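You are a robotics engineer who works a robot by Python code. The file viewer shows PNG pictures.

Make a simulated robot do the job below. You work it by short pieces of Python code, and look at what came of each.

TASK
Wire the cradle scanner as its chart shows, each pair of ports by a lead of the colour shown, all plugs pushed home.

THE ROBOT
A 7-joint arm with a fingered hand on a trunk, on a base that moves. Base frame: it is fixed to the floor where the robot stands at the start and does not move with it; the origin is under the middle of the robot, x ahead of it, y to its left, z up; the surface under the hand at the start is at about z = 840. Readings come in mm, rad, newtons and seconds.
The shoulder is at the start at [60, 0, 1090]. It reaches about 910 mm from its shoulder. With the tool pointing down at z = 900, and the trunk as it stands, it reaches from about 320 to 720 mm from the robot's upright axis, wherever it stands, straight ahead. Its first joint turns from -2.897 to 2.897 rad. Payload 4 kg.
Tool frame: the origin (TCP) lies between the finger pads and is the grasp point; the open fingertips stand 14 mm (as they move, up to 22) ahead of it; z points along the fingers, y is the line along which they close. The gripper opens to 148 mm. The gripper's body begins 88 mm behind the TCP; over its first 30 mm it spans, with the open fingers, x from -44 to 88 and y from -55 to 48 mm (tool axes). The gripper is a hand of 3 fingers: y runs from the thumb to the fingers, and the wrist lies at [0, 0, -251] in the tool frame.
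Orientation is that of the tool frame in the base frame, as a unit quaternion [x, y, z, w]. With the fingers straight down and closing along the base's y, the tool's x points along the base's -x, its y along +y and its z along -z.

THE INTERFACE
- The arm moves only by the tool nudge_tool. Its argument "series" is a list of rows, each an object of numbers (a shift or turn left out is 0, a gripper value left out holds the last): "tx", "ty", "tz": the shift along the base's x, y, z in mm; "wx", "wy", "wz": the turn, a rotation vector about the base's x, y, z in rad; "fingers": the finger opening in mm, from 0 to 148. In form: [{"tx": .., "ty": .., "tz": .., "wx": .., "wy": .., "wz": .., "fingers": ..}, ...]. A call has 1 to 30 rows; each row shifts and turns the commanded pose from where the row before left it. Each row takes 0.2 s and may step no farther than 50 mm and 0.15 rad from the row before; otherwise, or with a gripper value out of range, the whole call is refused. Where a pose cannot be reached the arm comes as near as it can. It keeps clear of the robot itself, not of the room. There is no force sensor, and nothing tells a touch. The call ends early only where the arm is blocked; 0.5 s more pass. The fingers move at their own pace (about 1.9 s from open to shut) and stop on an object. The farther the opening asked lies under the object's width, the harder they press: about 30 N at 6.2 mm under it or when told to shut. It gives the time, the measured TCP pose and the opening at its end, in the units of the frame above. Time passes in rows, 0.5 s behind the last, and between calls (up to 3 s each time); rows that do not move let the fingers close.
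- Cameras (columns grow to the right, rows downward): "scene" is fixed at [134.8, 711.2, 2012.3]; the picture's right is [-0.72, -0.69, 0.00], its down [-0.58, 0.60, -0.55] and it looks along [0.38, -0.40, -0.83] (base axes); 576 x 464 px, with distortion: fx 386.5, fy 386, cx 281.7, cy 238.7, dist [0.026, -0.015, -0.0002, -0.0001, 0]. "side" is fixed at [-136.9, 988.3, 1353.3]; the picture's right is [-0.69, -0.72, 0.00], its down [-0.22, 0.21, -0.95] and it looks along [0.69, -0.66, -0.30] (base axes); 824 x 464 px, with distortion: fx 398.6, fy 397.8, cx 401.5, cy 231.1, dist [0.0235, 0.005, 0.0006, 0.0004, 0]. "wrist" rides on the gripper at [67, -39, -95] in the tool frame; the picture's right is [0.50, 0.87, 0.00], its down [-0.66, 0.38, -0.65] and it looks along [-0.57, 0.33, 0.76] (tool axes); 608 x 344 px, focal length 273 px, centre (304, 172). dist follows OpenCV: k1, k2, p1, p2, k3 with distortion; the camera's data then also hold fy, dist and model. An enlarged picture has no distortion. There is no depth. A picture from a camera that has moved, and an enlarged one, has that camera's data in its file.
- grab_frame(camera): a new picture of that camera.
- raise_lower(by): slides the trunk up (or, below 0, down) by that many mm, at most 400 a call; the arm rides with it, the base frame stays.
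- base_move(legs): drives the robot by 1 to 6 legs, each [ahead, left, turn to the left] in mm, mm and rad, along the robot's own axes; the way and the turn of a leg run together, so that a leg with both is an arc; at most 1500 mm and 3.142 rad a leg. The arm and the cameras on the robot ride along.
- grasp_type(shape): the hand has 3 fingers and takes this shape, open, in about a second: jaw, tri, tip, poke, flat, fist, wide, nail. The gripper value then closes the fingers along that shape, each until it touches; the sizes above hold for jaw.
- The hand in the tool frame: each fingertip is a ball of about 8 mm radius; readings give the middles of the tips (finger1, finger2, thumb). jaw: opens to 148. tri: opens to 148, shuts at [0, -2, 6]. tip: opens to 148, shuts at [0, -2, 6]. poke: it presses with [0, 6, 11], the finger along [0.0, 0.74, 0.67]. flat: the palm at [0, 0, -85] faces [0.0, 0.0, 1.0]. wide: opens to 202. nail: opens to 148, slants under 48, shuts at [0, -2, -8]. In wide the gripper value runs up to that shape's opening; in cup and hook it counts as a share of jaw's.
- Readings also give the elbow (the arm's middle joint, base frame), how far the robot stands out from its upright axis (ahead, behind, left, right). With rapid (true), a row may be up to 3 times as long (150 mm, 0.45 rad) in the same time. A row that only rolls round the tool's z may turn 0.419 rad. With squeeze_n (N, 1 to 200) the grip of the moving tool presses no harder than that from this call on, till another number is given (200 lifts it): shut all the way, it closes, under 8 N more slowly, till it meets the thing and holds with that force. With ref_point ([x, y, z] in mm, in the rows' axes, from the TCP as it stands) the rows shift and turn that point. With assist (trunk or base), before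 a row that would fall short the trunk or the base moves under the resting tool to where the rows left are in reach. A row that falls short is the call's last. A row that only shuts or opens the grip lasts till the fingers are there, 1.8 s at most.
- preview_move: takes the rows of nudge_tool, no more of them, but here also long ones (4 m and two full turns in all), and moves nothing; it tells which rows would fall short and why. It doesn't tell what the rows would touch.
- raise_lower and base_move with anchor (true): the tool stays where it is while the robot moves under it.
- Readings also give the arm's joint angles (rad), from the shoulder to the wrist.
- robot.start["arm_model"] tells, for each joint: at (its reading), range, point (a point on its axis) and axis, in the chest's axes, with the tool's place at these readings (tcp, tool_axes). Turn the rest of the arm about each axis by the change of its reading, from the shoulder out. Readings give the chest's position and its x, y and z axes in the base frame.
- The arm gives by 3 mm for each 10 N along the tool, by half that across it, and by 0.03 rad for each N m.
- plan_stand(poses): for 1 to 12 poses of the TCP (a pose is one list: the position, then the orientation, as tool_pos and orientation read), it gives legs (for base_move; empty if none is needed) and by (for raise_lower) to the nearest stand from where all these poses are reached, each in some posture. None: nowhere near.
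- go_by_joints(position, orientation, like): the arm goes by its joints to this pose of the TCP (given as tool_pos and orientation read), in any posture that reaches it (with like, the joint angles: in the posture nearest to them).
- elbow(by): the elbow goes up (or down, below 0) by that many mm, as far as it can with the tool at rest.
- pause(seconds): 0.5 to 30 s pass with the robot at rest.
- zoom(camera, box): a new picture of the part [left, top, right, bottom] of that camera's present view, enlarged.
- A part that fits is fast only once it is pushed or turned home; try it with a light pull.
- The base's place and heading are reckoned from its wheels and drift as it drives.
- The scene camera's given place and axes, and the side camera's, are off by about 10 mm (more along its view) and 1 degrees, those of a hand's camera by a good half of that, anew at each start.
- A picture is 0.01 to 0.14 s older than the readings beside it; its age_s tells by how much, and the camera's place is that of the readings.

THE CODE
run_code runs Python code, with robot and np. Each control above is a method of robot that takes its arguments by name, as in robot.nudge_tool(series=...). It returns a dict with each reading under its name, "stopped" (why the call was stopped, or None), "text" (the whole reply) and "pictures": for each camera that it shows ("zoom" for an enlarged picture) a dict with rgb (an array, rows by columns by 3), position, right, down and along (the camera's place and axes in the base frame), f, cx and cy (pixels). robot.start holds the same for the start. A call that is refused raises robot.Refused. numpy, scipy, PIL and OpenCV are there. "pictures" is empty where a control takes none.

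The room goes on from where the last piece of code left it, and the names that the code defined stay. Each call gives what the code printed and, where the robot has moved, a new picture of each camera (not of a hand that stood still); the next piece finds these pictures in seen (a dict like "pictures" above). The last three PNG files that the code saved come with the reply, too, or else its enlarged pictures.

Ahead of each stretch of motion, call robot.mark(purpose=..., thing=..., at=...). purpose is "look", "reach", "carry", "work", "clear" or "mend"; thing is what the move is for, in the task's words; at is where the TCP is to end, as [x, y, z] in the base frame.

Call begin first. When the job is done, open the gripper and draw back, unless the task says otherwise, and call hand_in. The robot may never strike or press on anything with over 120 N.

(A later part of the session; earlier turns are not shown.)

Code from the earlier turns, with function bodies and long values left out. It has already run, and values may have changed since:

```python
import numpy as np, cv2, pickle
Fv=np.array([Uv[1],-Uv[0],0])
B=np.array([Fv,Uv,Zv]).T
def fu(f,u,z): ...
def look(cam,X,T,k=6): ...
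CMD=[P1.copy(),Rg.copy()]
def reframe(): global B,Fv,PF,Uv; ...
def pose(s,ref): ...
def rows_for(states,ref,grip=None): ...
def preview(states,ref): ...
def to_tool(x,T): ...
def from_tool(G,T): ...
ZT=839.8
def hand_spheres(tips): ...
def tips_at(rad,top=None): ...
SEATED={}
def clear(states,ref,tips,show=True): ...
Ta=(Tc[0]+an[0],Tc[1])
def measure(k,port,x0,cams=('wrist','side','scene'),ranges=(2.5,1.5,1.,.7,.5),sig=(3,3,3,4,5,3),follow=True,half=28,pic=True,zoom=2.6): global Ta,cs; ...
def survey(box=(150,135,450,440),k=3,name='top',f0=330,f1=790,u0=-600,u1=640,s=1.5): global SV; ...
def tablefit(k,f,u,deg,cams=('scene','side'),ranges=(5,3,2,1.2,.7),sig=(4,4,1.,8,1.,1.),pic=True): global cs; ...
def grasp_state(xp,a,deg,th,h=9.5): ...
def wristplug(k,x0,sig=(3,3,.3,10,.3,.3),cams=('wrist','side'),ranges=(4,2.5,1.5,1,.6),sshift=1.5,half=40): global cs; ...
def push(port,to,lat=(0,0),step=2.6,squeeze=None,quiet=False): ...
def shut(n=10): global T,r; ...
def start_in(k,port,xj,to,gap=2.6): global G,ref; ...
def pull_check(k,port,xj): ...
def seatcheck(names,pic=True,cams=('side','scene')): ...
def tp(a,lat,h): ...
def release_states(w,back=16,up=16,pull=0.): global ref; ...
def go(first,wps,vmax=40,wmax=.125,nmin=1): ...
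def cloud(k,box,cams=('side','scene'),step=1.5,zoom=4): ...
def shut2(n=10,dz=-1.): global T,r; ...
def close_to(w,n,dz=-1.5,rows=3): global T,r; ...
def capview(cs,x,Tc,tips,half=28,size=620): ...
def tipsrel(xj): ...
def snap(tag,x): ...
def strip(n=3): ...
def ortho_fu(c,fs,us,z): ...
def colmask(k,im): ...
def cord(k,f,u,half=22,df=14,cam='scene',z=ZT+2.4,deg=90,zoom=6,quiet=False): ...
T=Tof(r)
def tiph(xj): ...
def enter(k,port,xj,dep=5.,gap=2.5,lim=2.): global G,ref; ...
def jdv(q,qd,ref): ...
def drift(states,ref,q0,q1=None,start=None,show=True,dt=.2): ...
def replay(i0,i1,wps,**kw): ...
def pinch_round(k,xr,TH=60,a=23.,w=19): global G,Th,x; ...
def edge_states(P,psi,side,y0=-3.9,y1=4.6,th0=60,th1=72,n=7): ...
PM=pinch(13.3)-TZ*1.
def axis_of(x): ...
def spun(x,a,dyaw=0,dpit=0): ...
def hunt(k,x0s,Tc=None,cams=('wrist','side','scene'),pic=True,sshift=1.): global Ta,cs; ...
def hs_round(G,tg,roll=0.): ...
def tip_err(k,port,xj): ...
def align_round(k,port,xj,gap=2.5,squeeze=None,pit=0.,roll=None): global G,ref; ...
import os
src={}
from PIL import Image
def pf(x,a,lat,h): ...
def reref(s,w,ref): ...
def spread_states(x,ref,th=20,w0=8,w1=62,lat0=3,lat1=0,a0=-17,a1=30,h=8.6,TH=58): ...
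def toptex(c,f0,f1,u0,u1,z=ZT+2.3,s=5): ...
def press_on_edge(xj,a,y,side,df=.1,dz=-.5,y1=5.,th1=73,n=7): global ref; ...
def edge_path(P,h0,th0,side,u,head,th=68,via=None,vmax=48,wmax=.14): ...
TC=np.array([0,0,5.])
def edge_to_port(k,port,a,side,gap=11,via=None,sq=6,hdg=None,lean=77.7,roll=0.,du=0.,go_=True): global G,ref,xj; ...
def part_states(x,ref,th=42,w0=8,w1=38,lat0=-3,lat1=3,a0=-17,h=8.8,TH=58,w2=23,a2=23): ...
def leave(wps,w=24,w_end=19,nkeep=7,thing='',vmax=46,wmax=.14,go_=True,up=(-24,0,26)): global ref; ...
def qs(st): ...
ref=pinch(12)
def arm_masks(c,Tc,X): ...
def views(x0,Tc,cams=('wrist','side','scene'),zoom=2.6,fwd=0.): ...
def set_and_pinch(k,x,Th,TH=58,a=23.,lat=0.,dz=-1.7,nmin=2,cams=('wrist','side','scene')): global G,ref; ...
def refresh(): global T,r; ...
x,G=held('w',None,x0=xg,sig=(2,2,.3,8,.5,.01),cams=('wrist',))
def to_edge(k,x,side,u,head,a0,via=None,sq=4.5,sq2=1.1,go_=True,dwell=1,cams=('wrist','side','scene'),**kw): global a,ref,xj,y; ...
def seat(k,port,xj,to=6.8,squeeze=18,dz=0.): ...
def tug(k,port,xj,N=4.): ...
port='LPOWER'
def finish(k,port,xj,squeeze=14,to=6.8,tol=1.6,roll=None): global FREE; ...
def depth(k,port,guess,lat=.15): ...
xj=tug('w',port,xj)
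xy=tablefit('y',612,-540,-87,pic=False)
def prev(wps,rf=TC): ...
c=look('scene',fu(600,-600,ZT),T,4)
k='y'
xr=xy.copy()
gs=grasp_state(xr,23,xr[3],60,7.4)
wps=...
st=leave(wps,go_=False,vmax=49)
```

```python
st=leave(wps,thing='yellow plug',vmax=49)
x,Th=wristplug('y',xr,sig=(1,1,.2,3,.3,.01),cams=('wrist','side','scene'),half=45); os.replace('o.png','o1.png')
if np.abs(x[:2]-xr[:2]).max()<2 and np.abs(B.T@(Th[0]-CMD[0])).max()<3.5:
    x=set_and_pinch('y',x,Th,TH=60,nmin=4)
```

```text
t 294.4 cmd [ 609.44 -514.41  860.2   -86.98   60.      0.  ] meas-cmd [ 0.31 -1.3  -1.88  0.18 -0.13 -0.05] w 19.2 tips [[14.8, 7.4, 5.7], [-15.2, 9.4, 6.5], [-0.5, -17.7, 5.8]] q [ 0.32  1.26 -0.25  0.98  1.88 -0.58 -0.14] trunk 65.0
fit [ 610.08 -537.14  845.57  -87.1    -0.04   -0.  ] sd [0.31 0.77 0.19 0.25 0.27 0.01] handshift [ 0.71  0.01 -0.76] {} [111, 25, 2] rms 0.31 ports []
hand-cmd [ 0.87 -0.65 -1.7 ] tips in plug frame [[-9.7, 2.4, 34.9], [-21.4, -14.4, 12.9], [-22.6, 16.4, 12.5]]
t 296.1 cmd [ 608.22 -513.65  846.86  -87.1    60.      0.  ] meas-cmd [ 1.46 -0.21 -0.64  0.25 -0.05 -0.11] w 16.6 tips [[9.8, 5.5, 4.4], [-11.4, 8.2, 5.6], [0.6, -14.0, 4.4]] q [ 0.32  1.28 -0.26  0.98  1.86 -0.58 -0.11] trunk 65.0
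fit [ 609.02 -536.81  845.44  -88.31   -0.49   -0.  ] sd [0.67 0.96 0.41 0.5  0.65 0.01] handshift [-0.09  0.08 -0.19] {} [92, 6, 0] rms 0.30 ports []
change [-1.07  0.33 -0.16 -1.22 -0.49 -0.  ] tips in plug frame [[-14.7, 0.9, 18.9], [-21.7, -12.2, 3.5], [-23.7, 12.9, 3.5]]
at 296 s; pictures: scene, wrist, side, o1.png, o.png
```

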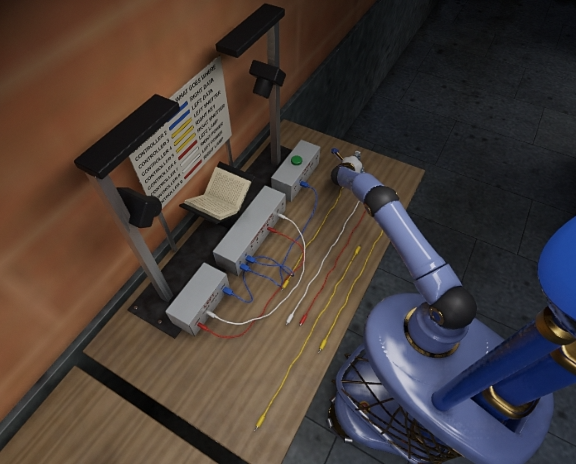

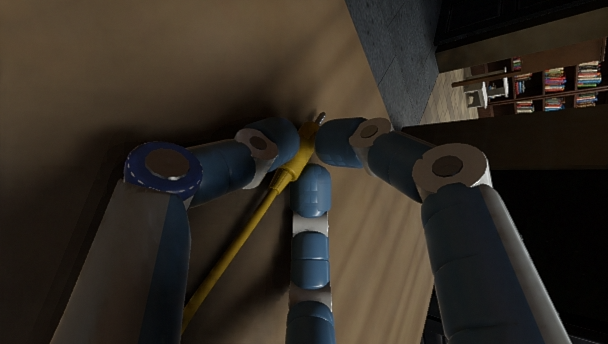

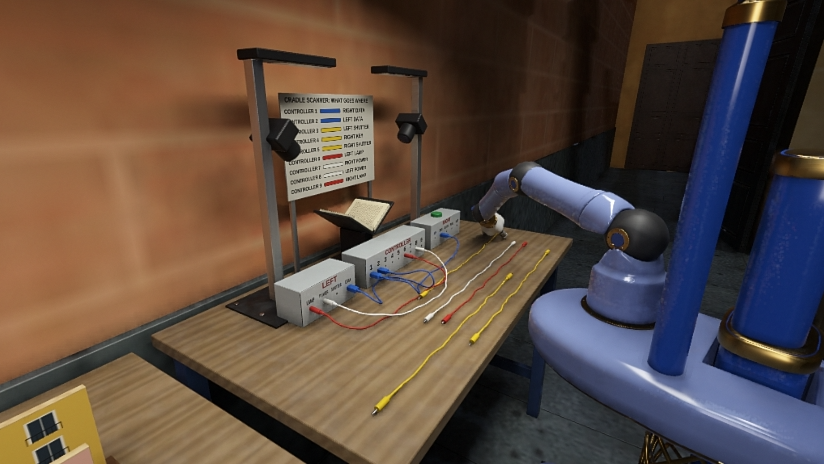

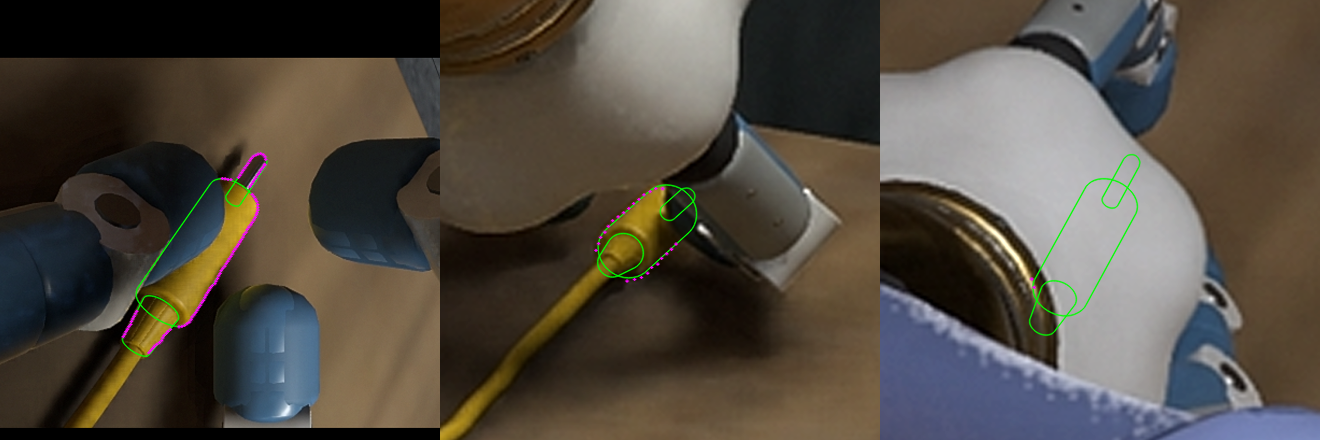

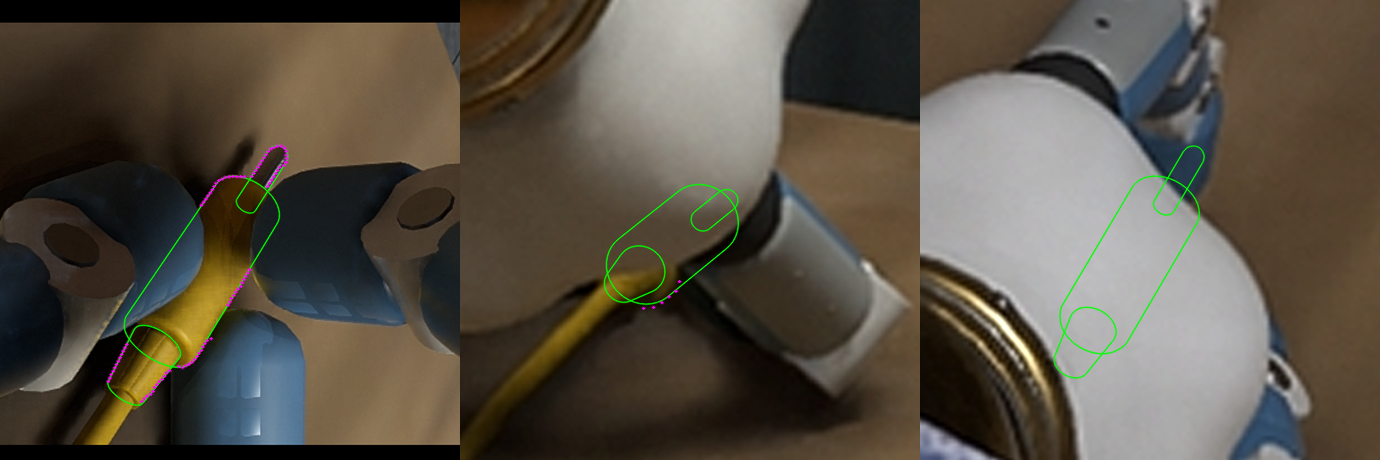

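```python
t_=open('lib30.py').read().replace("dwell=1,","dwell=1,ddz=-.3,").replace("[0,0,-.3,0,0,0]","[0,0,ddz,0,0,0]")
open('lib34.py','w').write(t_); exec(t_,globals())
def button(states,ref,tips):
    S=hand_spheres(tips); C=np.array([s_[0] for s_ in S]); Rr=np.array([s_[1] for s_ in S]); best=(99,)
    for i,s_ in enumerate(states):
        p,R=pose(s_,ref); X=(C@R.T+p)@B; dr=np.maximum(np.hypot(X[:,0]-791,X[:,1]+317)-24,0); dz=np.maximum(X[:,2]-948,0); d=np.hypot(dr,dz)-Rr; j=int(np.argmin(d))
        if d[j]<best[0]: best=(round(float(d[j]),1),S[j][2],i)
    print('button',best); return best[0]
st=to_edge('y',x,-1,-420,-59,22.7,go_=False,ddz=-1.1); qs(st); w_=clear(st[2:],ref,tips_at(15.7,12.7)); b1=button(st,ref,tips_at(15.7,12.7))
b2=button([np.r_[751,-418,934.3,-59,73,30]],PM,tips_at(13,12.7)); preview(st+[np.r_[749,-420,939,-59,73,30]],ref)
```

```text
[[-87.1   60.     0.32   1.28  -0.26   0.98   1.86  -0.58  -0.1    0.  ]
 [-86.04  60.9    0.3    1.26  -0.28   1.02   1.84  -0.57  -0.08   0.  ]
 [-82.9   62.79   0.25   1.21  -0.33   1.08   1.77  -0.52  -0.     0.  ]
 [-77.11  64.87   0.17   1.15  -0.42   1.18   1.63  -0.42   0.17   0.  ]
 [-71.25  66.47   0.1    1.12  -0.52   1.25   1.39  -0.31   0.46   0.  ]
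 [-65.57  67.67   0.09   1.08  -0.51   1.29   1.03  -0.29   0.79   0.  ]
 [-61.33  68.     0.13   1.05  -0.39   1.28   0.84  -0.32   0.91   0.  ]
 [-59.47  68.     0.16   1.05  -0.33   1.26   0.78  -0.33   0.96   0.  ]
 [-59.    68.     0.16   1.06  -0.32   1.25   0.77  -0.33   0.97   0.  ]]
 [-59.    68.     0.16   1.06  -0.32   1.25   0.77  -0.33   0.97   0.  ]]
clearance {'box2': (6.9, 'tip1', 6)}
button (17.1, 'fing2', 8)
button (15.6, 'fing2', 0)
10 rows; every row is in reach
fingertips at the last pose, as now bent (base frame): [[824.0, -240.0, 957.0], [819.0, -239.0, 936.0], [835.0, -223.0, 947.0]]
at 296 s; pictures: scene, wrist, side
```

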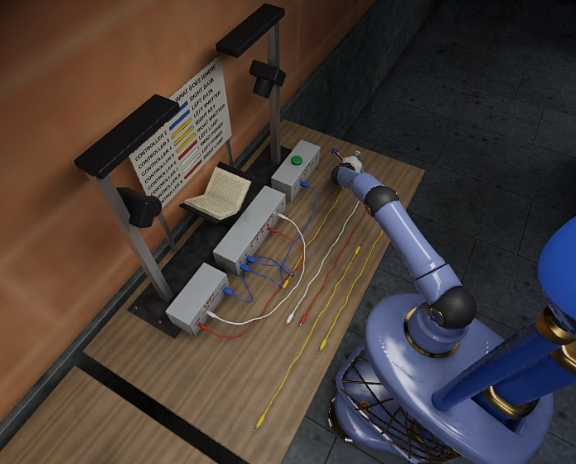

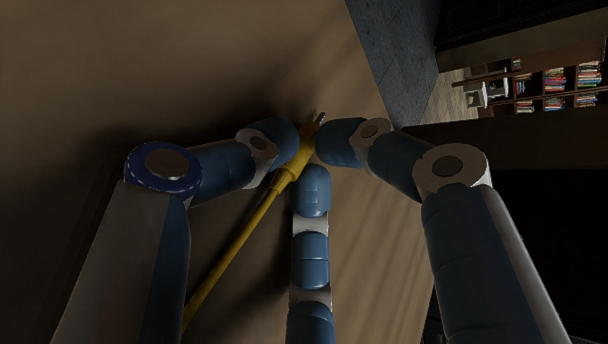

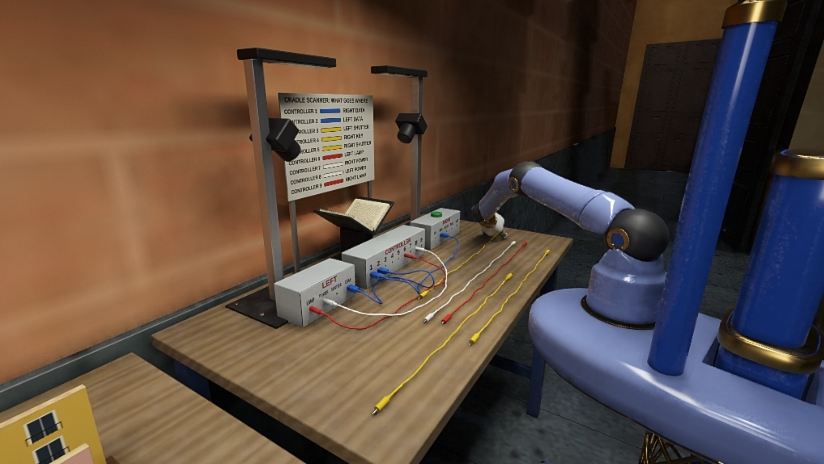

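```python
for th,hd_ in ((72,-59),(72,-64),(68,-66),(74,-62)):
    st=to_edge('y',x,-1,-420,hd_,22.7,go_=False,ddz=-1.1,th=th); print(th,hd_); qs(st[3:]+[np.r_[749,-420,939,hd_,74,30]])
```

```text
72 -59
[[-77.13  67.3    0.13   1.18  -0.49   1.19   1.57  -0.42   0.29   0.  ]
 [-71.37  69.68   0.05   1.16  -0.59   1.26   1.29  -0.34   0.63   0.  ]
 [-65.68  71.48   0.05   1.11  -0.55   1.3    0.95  -0.36   0.93   0.  ]
 [-61.37  72.     0.08   1.09  -0.46   1.3    0.79  -0.39   1.04   0.  ]
 [-59.48  72.     0.1    1.09  -0.41   1.28   0.73  -0.4    1.09   0.  ]
 [-59.    72.     0.1    1.09  -0.4    1.27   0.72  -0.41   1.1    0.  ]
 [-59.    74.     0.25   1.08  -0.18   1.31   0.49  -0.58   1.4    0.  ]]
 [-59.    74.     0.25   1.08  -0.18   1.31   0.49  -0.58   1.4    0.  ]]
72 -64
[[-77.05  68.27   0.11   1.17  -0.49   1.19   1.57  -0.44   0.3    0.  ]
 [-70.91  70.98   0.03   1.15  -0.59   1.25   1.32  -0.36   0.63   0.  ]
 [-66.35  72.     0.01   1.14  -0.57   1.25   1.12  -0.36   0.85   0.  ]
 [-64.45  72.     0.01   1.14  -0.53   1.22   1.07  -0.36   0.91   0.  ]
 [-64.    72.     0.01   1.15  -0.52   1.21   1.06  -0.36   0.92   0.  ]
 [-64.    74.     0.13   1.12  -0.34   1.27   0.73  -0.53   1.35   0.  ]]
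 [-64.    74.     0.13   1.12  -0.34   1.27   0.73  -0.53   1.35   0.  ]]
68 -66
[[-77.91  65.52   0.16   1.15  -0.41   1.16   1.67  -0.45   0.14   0.  ]
 [-72.3   67.32   0.08   1.11  -0.49   1.21   1.51  -0.36   0.37   0.  ]
 [-68.15  68.     0.04   1.11  -0.52   1.21   1.36  -0.31   0.56   0.  ]
 [-66.41  68.     0.04   1.12  -0.5    1.19   1.31  -0.3    0.64   0.  ]
 [-66.    68.     0.04   1.13  -0.49   1.17   1.3   -0.3    0.66   0.  ]
 [-66.    74.     0.11   1.13  -0.34   1.25   0.84  -0.54   1.27   0.  ]]
 [-66.    74.     0.11   1.13  -0.34   1.25   0.84  -0.54   1.27   0.  ]]
74 -62
[[-76.07  69.71   0.08   1.19  -0.54   1.21   1.5   -0.42   0.41   0.  ]
 [-69.61  72.78   0.01   1.16  -0.61   1.27   1.18  -0.38   0.79   0.  ]
 [-64.61  74.     0.01   1.14  -0.56   1.28   0.97  -0.4    0.99   0.  ]
 [-62.5   74.     0.02   1.14  -0.52   1.25   0.91  -0.41   1.04   0.  ]
 [-62.    74.     0.02   1.15  -0.51   1.24   0.91  -0.41   1.05   0.  ]
 [-62.    74.     0.15   1.11  -0.32   1.29   0.63  -0.54   1.42   0.  ]]
 [-62.    74.     0.15   1.11  -0.32   1.29   0.63  -0.54   1.42   0.  ]]
at 296 s; pictures: none, as the robot has not moved
```

```python
ok=to_edge('y',x,-1,-420,-60,22.7,ddz=-1.1,th=71); print(ok)
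```

```text
t 298.4 cmd [ 749.2 -420.   945.4  -60.    71.    14. ] meas-cmd [-0.76 -1.4   0.23 -0.12  0.11 -0.49] w 15.5 tips [[8.8, 5.7, 3.3], [-11.4, 8.2, 5.6], [-0.4, -13.1, 4.9]] q [ 0.11  1.09 -0.39  1.25  0.81 -0.39  1.  ] trunk 65.0
fit [ 759.94 -440.36  951.76  -61.96   15.76    0.  ] sd [0.55 0.97 1.   1.08 2.43 0.01] handshift [0.59 0.23 0.02] {} [73, 0, 11] rms 0.23 ports []
tips in plug frame [[-15.0, -4.5, 17.6], [-22.7, -12.7, 0.6], [-23.2, 10.7, 5.7]] a 22.9 y -3.3 hand-cmd [ 0.25 -0.44  0.14]
Pt [ 748.79 -420.87  939.4 ]
t 300.1 cmd [ 750.76 -417.85  934.76  -60.     73.     30.  ] meas-cmd [-1.13 -0.77  1.37  0.19  0.35 -0.13] w 14.7 tips [[11.8, 7.0, 4.8], [-11.7, 8.9, 4.9], [0.2, -14.1, 5.3]] q [ 0.26  1.1  -0.16  1.29  0.54 -0.57  1.35] trunk 65.0
fit [ 761.12 -440.48  942.85  -56.9     9.19   -0.  ] sd [0.5  0.82 0.82 0.46 1.3  0.01] handshift [ 0.25  0.31 -0.2 ] {} [94, 0, 15] rms 0.22 ports []
tips in plug frame [[-17.8, -6.8, 12.3], [-27.0, -8.9, -9.3], [-23.9, 14.2, 2.1]] a 25.4 y 4.4 hand-cmd [-0.32 -0.06  0.49]
True
at 300 s; pictures: scene, wrist, side, o1.png, o.png
```

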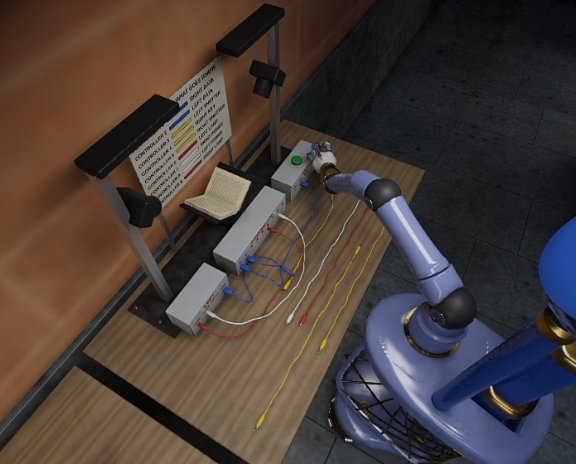

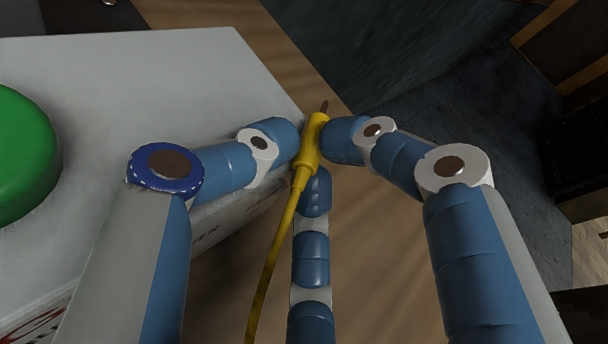

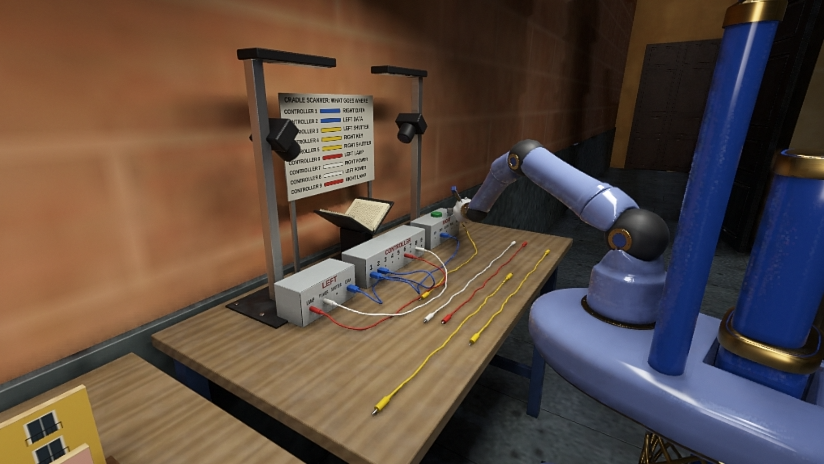

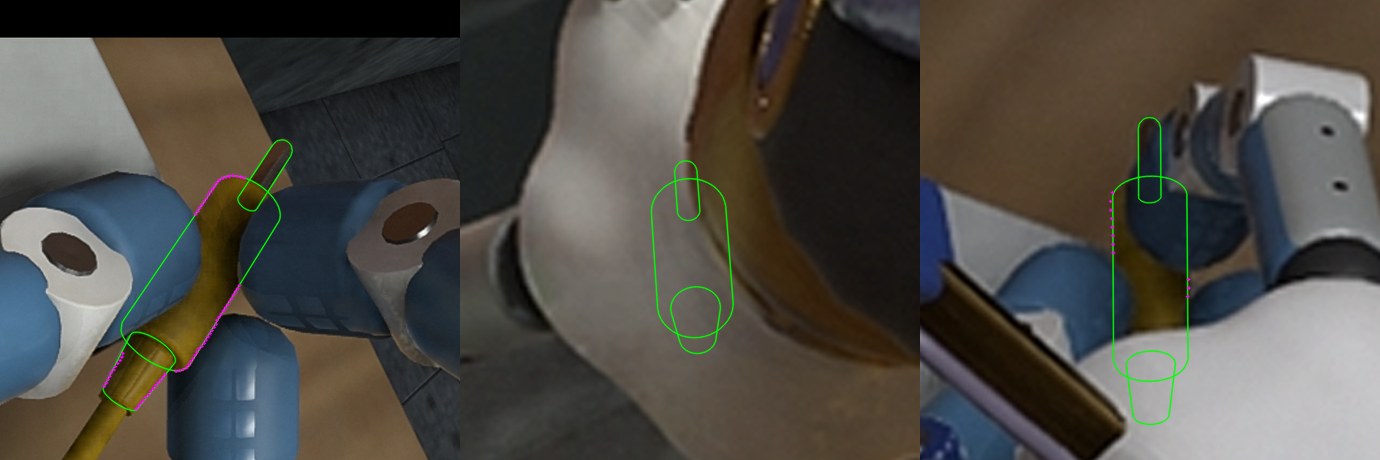

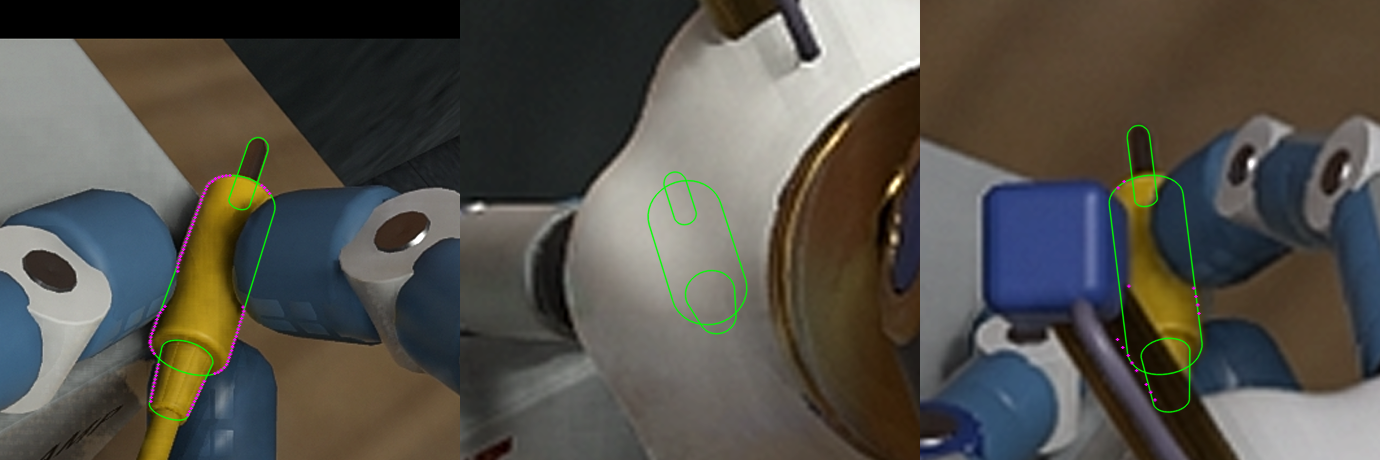

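```python
port='RSHUT'
st=edge_to_port('y',port,24.5,-1,go_=False,hdg=-1.,lean=76); qs(st); clear(st[4:],ref,tips_at(12.5)); b1=button(st,ref,tips_at(13))
if b1>8: xj=edge_to_port('y',port,24.5,-1,hdg=-1.,sq=7,lean=76)
```

```text
[[-60.    73.     0.26   1.09  -0.16   1.29   0.54  -0.57   1.35   0.  ]
 [-60.    74.     0.25   1.09  -0.16   1.3    0.55  -0.59   1.35   0.  ]
 [-60.    75.92   0.19   1.1   -0.23   1.29   0.65  -0.59   1.22   0.  ]
 [-55.81  77.     0.16   1.05  -0.29   1.43   0.53  -0.63   1.17   0.  ]
 [-43.91  77.     0.27   0.96  -0.24   1.62   0.07  -0.76   1.32   0.  ]
 [-30.96  76.82   0.37   0.95  -0.21   1.67  -0.31  -0.87   1.42   0.  ]
 [-17.73  76.26   0.45   1.01  -0.2    1.65  -0.62  -1.     1.49   0.  ]
 [ -5.47  76.     0.5    1.1   -0.21   1.54  -0.88  -1.1    1.57   0.  ]
 [ -1.    76.     0.51   1.15  -0.21   1.46  -0.96  -1.13   1.62   0.  ]]
 [ -1.    76.     0.51   1.15  -0.21   1.46  -0.96  -1.13   1.62   0.  ]]
clearance {'box2': (2.4, 'tip1', 0), 'table': (15.8, 'fing2', 12)}
button (14.6, 'fing2', 4)
t 304.6 cmd [ 699.56 -324.35  879.08   -1.     76.      0.  ] meas-cmd [ 2.36 -0.53  1.22  0.17  0.04 -0.19] w 13.4 tips [[10.3, 5.3, 5.4], [-10.2, 7.1, 4.2], [0.4, -12.3, 4.6]] q [ 0.51  1.16 -0.21  1.44 -0.97 -1.12  1.62] trunk 65.0
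fit [ 724.89 -323.98  877.29    3.39    0.19   -0.  ] sd [0.31 0.36 0.24 0.57 0.44 0.01] handshift [ 1.17 -0.08 -0.37] {} [84, 40, 47] rms 0.30 ports []
tips in plug frame [[-19.7, 1.0, 13.2], [-25.9, -10.4, -2.8], [-24.0, 11.6, -3.5]] a 24.9 y 3.1 hand-cmd [ 2.35 -0.35  0.24]
anchor [2.96 0.41 0.49] sd [0.25 0.13 0.07] corr 0.97 9959
fit [ 725.17 -323.59  877.51    3.35    0.03   -0.  ] sd [0.31 0.33 0.23 0.49 0.38 0.01] handshift [-0.15 -0.46 -0.06] {} [84, 37, 46] rms 0.33 ports []
front-port [-23.89   0.76  -1.57] tip-port [-9.92  1.58 -1.56] hand-cmd [ 2.81 -0.04  0.43]
tips in plug frame [[-19.6, 0.9, 13.1], [-25.7, -10.6, -2.9], [-23.8, 11.5, -3.6]]
at 305 s; pictures: scene, wrist, side, o.png
```

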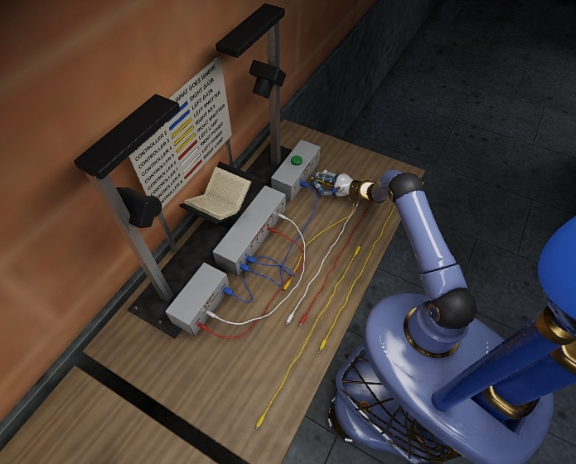

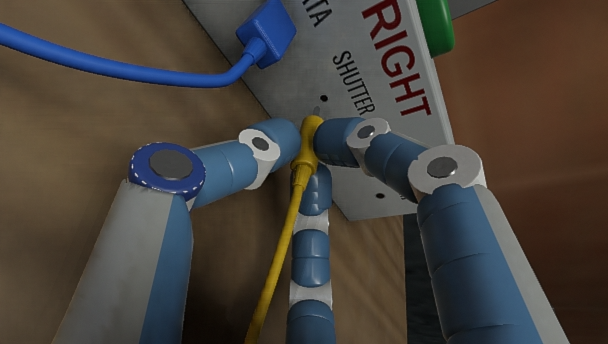

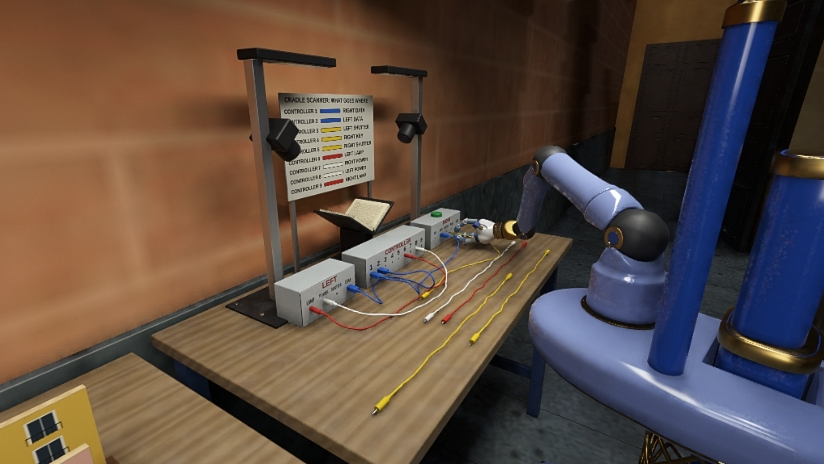

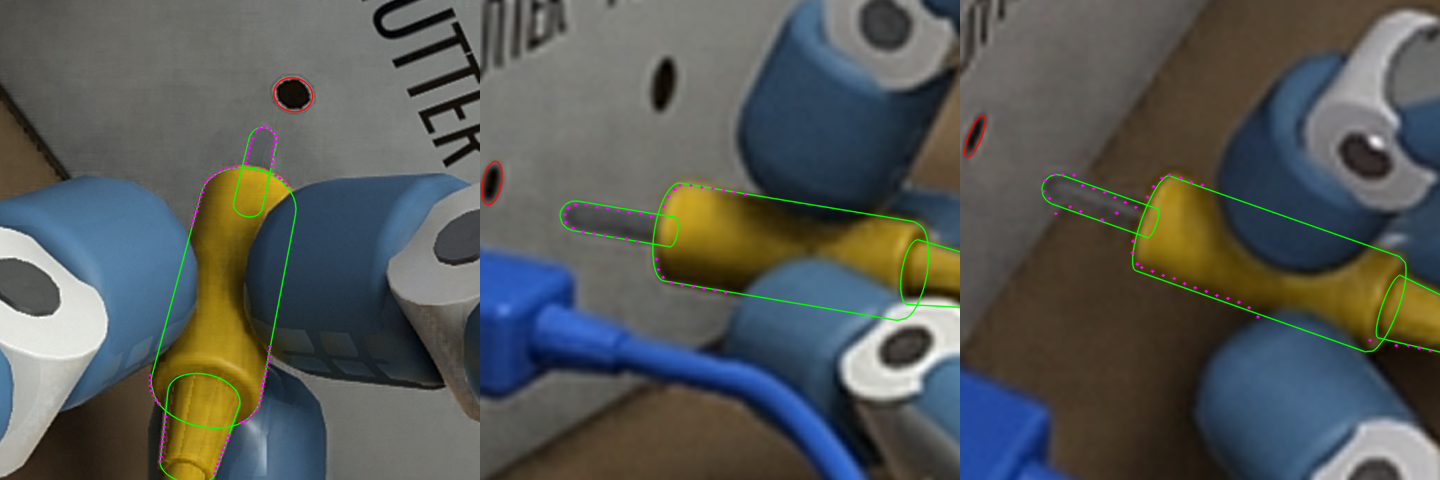

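```python
xj=align_round('y',port,xj,squeeze=14,gap=3.); FREE=(Ta[0]-CMD[0])@Fv; print(FREE)
```

```text
t 305.7 cmd [ 732.06 -324.35  879.08   -4.35   75.97    0.  ] meas-cmd [ 1.96 -0.99  0.66  0.2   0.07 -0.26] w 14.3 tips [[8.9, 4.5, 3.7], [-8.9, 7.4, 4.5], [0.6, -11.1, 3.8]] q [ 0.49  1.14 -0.19  1.48 -0.88 -1.08  1.58] trunk 65.0
anchor [ 1.73  1.31 -0.29] sd [0.23 0.14 0.07] corr 0.97 9769
fit [ 730.42 -323.3   878.2     1.19   -0.83   -0.  ] sd [0.29 0.31 0.23 0.51 0.41 0.01] handshift [-0.15 -0.47  0.02] {} [75, 35, 47] rms 0.31 ports []
front-port [-18.65   1.05  -0.87] tip-port [-4.65  1.35 -1.08] hand-cmd [ 1.59  0.85 -0.27]
tips in plug frame [[-21.3, 1.5, 11.9], [-24.8, -9.7, -1.9], [-23.8, 11.1, -2.8]]
1.5868508337555323
at 306 s; pictures: scene, wrist, side, o.png
```

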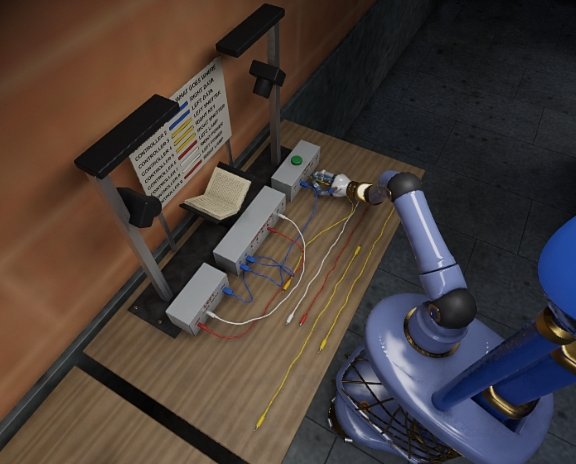

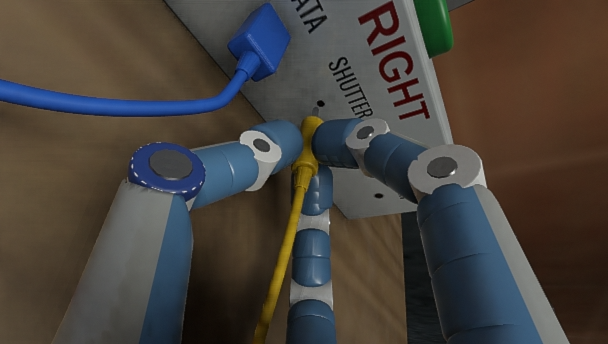

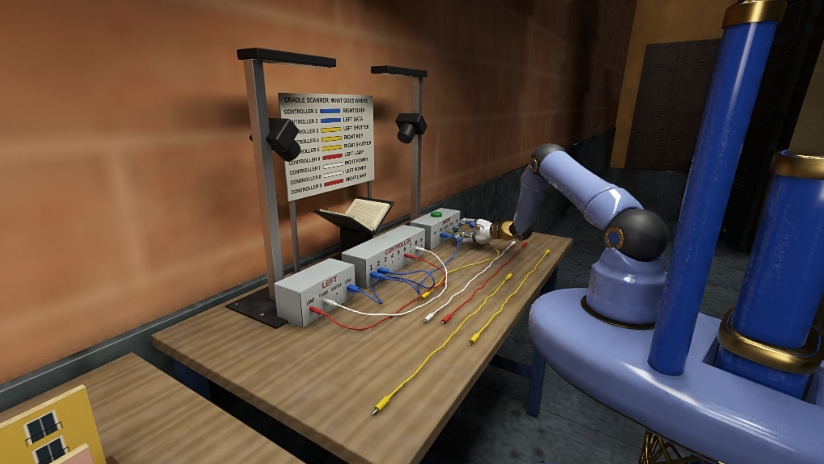

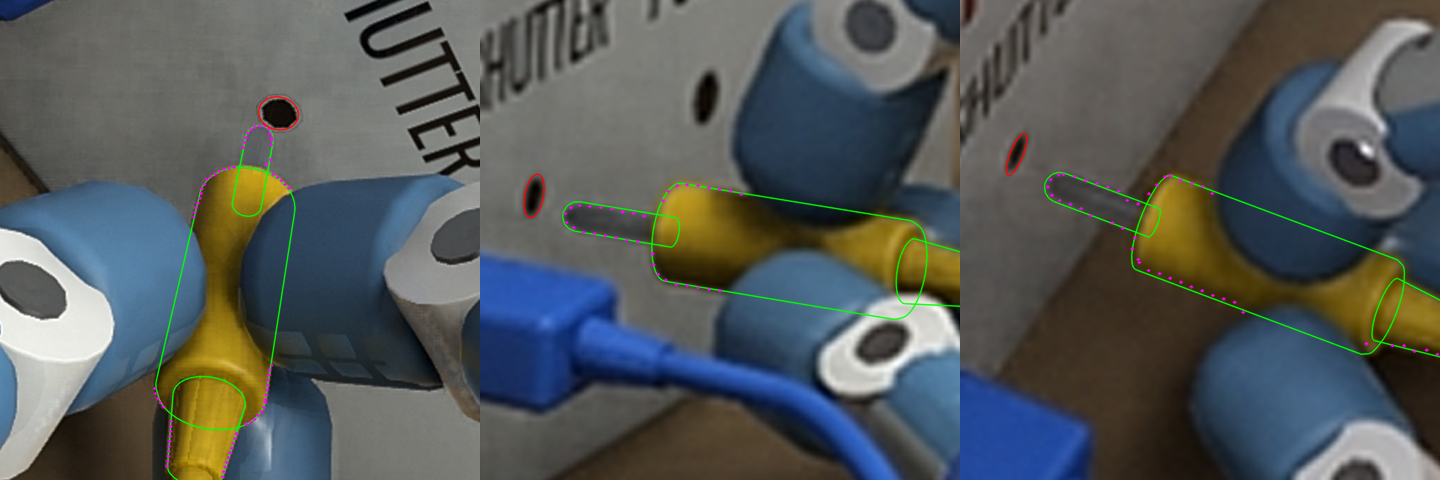

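```python
push(port,-15.2,lat=(-1.3,1.05))
xj=measure(k,port,np.r_[from_tool(G,CMD)[:5],0],sig=(2,2,2,5,5,.01),ranges=(1.5,1.,.7,.5)); tipsrel(xj)
G=to_tool(np.r_[xj[:5],0],CMD); ref=G[0]; FREE=(Ta[0]-CMD[0])@Fv
```

```text
t 306.5 cmd [ 733.86 -324.6   879.25   -4.35   75.97    0.  ] meas-cmd [ 1.57 -1.06  0.1   0.2   0.07 -0.26] w 14.3 tips [[8.9, 4.5, 3.7], [-8.9, 7.4, 4.5], [0.6, -11.1, 3.8]] q [ 0.49  1.14 -0.19  1.47 -0.89 -1.07  1.59] trunk 65.0
anchor [ 1.43  0.6  -0.74] sd [0.23 0.14 0.07] corr 0.97 9427
fit [ 733.46 -325.18  878.98    1.15   -0.84   -0.  ] sd [0.28 0.3  0.22 0.49 0.38 0.01] handshift [-0.11 -0.42  0.13] {} [76, 37, 45] rms 0.26 ports []
front-port [-15.6   -0.83  -0.1 ] tip-port [-1.61 -0.55 -0.31] hand-cmd [ 1.32  0.18 -0.61]
tips in plug frame [[-21.2, 1.4, 11.8], [-24.6, -9.8, -1.9], [-23.6, 11.0, -2.9]]
at 307 s; pictures: scene, wrist, side, o.png
```

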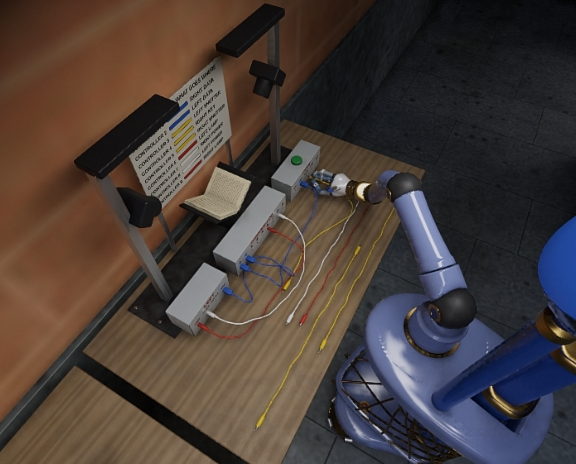

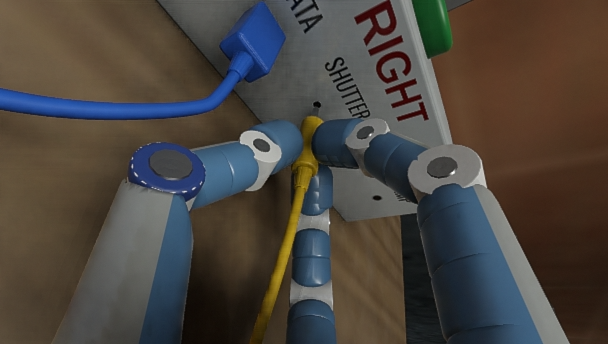

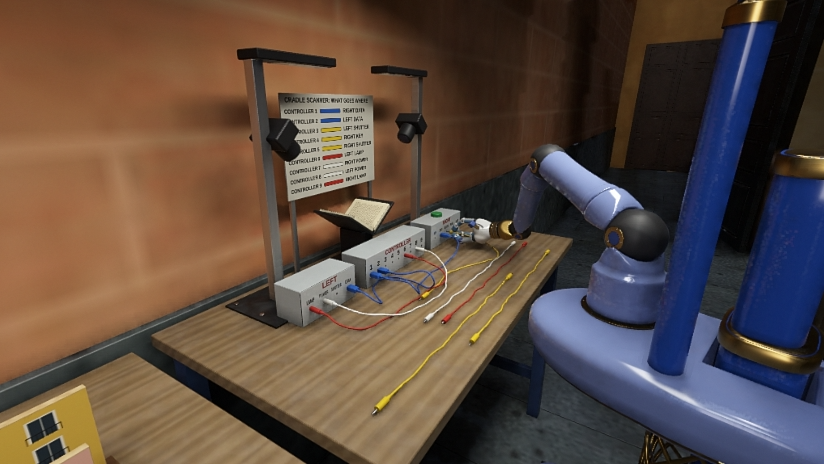

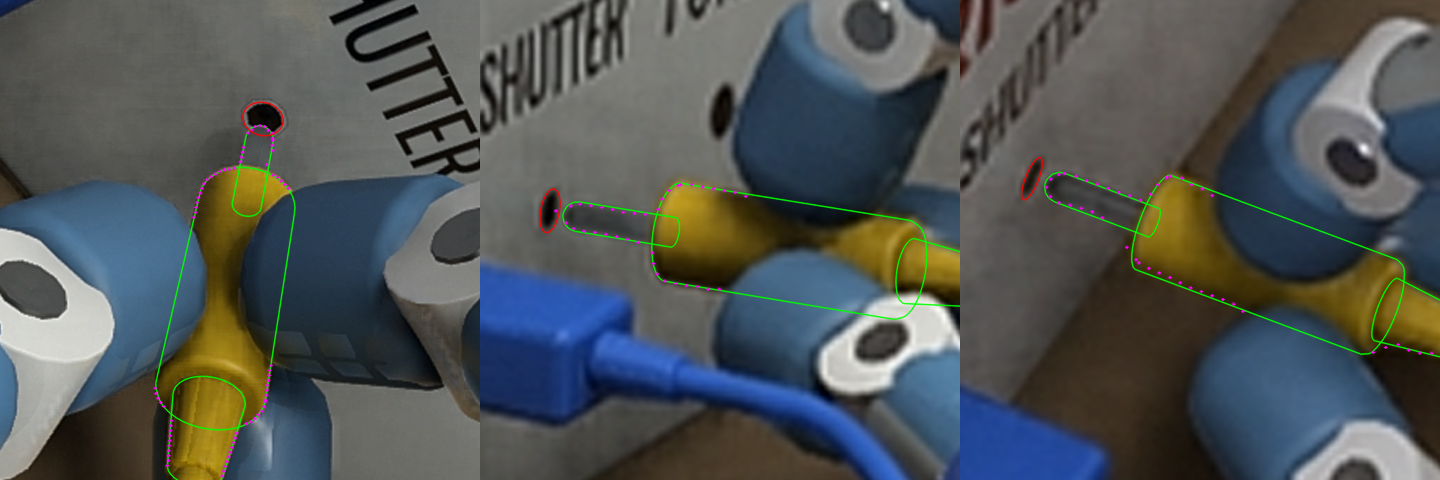

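```python
robot.mark(purpose='work',thing='yellow plug into RIGHT SHUTTER',at=list(CMD[0]+Fv*22))
push(port,-5.5,lat=(.4,.3)); xj=depth('y',port,8,lat=.4); tipsrel(xj)
```

```text
t 308.0 cmd [ 743.56 -324.78  879.28   -4.35   75.97    0.  ] meas-cmd [ 0.66 -0.51 -0.59  0.18  0.08 -0.1 ] w 14.3 tips [[8.9, 4.5, 3.7], [-8.9, 7.4, 4.5], [0.6, -11.1, 3.8]] q [ 0.48  1.15 -0.19  1.44 -0.89 -1.05  1.6 ] trunk 65.0
anchor [-0.73  0.55 -0.18] sd [0.24 0.16 0.08] corr 0.97 7677
fit [ 741.2  -324.66  879.45    1.29   -1.07    0.  ] sd [0.32 0.25 0.2  0.8  0.65 0.01] handshift [-0.27 -0.39  0.  ] {} [61, 24, 33] rms 0.28 ports []
front-port [-7.86 -0.31  0.38] tip-port [6.13 0.01 0.12] hand-cmd [-0.35  0.16 -0.18]
tips in plug frame [[-20.6, 1.3, 12.0], [-24.0, -9.9, -1.8], [-22.9, 10.9, -2.7]]
at 308 s; pictures: scene, wrist, side, o.png
```

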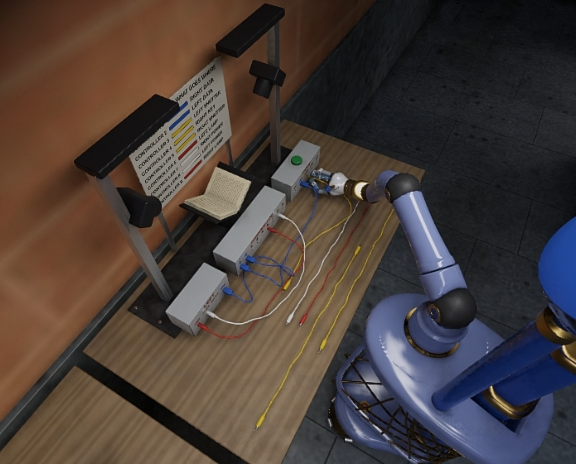

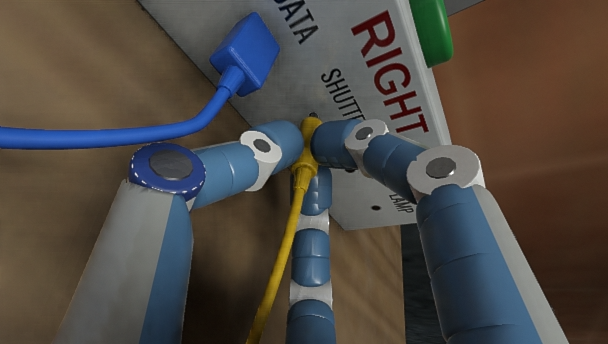

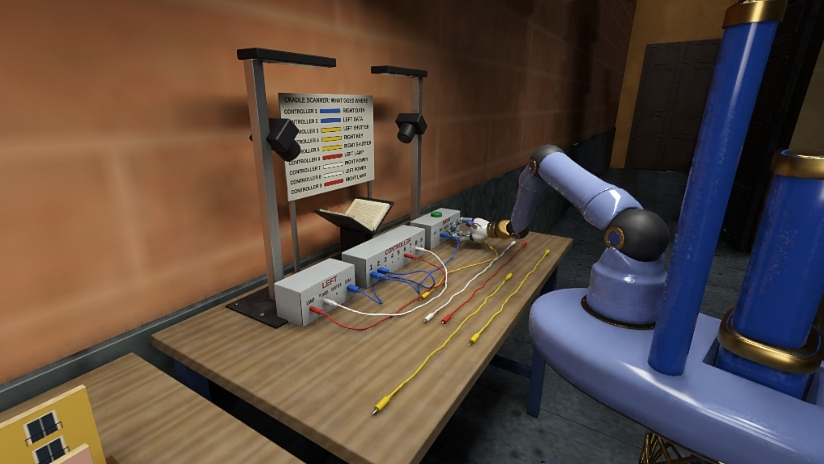

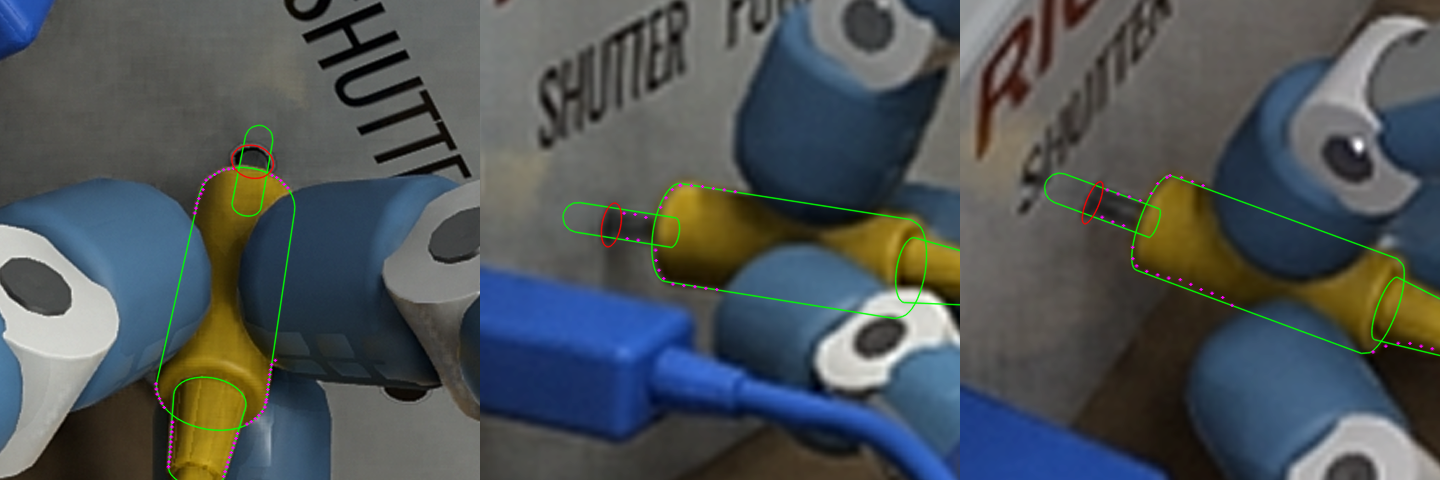

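```python
push(port,6.3,squeeze=17,step=3); xj=depth('y',port,.4); tipsrel(xj); os.replace('o.png','o1.png')
if xj[0]-PF[port][0]>-.45: xj=tug('y',port,xj,N=3.)
```

```text
t 309.3 cmd [ 755.36 -324.78  879.28   -4.35   75.97    0.  ] meas-cmd [-3.41 -0.92 -0.36  0.07 -0.06 -0.18] w 15.6 tips [[7.6, 4.5, 2.8], [-8.9, 7.4, 4.5], [0.6, -11.1, 3.8]] q [ 0.47  1.16 -0.18  1.41 -0.89 -1.03  1.61] trunk 65.0
anchor [-0.6   0.02 -0.24] sd [0.22 0.15 0.08] corr 0.97 6846
fit [ 748.05 -324.41  879.2     2.32   -0.47    0.  ] sd [0.31 0.13 0.12 0.84 0.7  0.01] handshift [-0.14 -0.16 -0.21] {} [58, 18, 24] rms 0.27 ports []
front-port [-1.02 -0.05  0.12] tip-port [12.97  0.51  0.01] hand-cmd [-4.16 -0.14 -0.44]
tips in plug frame [[-20.5, 0.5, 11.3], [-23.1, -10.1, -1.6], [-21.6, 10.7, -2.4]]
at 309 s; pictures: scene, wrist, side, o1.png
```

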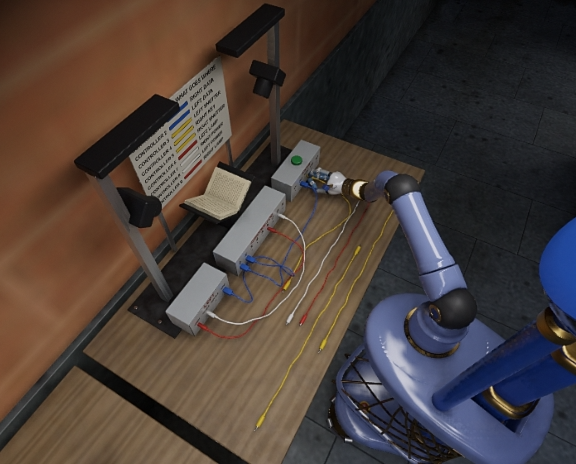

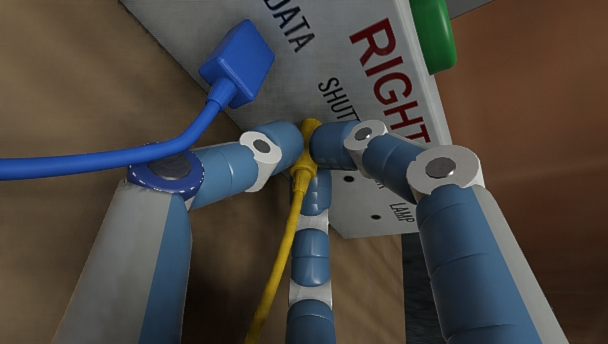

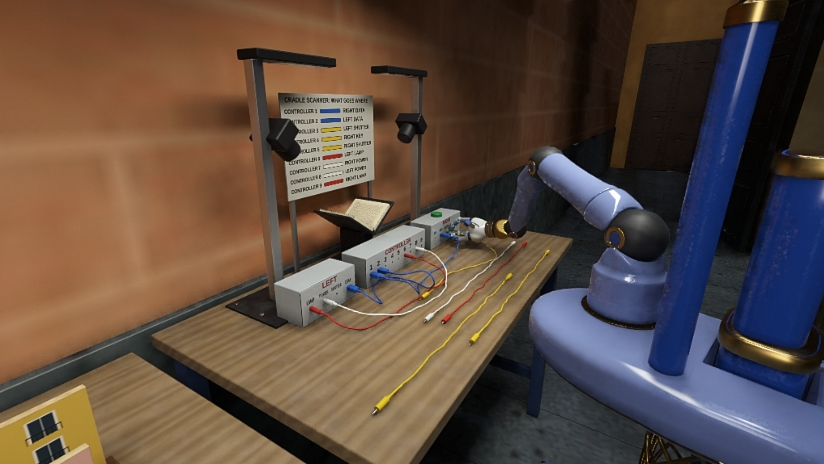

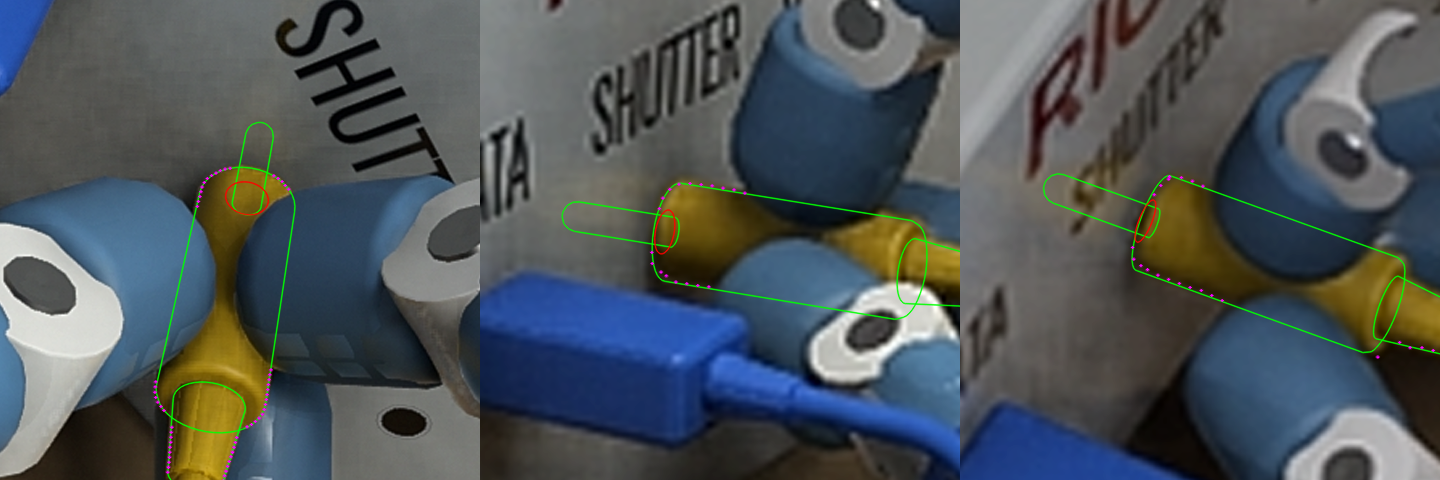

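```python
push(port,8.8,squeeze=21); xj=depth('y',port,.3); tipsrel(xj)
```

```text
t 309.8 cmd [ 757.86 -324.78  879.28   -4.35   75.97    0.  ] meas-cmd [-3.6  -2.41 -0.46  0.07 -0.06 -0.18] w 15.6 tips [[7.6, 4.5, 2.8], [-8.9, 7.4, 4.5], [-0.8, -10.9, 4.0]] q [ 0.47  1.17 -0.18  1.4  -0.89 -1.02  1.61] trunk 65.0
anchor [-1.7   0.26 -0.61] sd [0.19 0.13 0.07] corr 0.97 6615
fit [ 749.41 -324.41  879.18    2.73    0.47   -0.  ] sd [0.29 0.13 0.12 0.88 0.73 0.01] handshift [-0.02 -0.2  -0.01] {} [59, 17, 26] rms 0.24 ports []
front-port [ 0.34 -0.06  0.1 ] tip-port [14.33  0.61  0.21] hand-cmd [-5.32  0.06 -0.62]
tips in plug frame [[-20.3, 0.8, 11.5], [-23.2, -9.7, -1.3], [-21.8, 10.2, -3.4]]
at 310 s; pictures: scene, wrist, side, o.png
```

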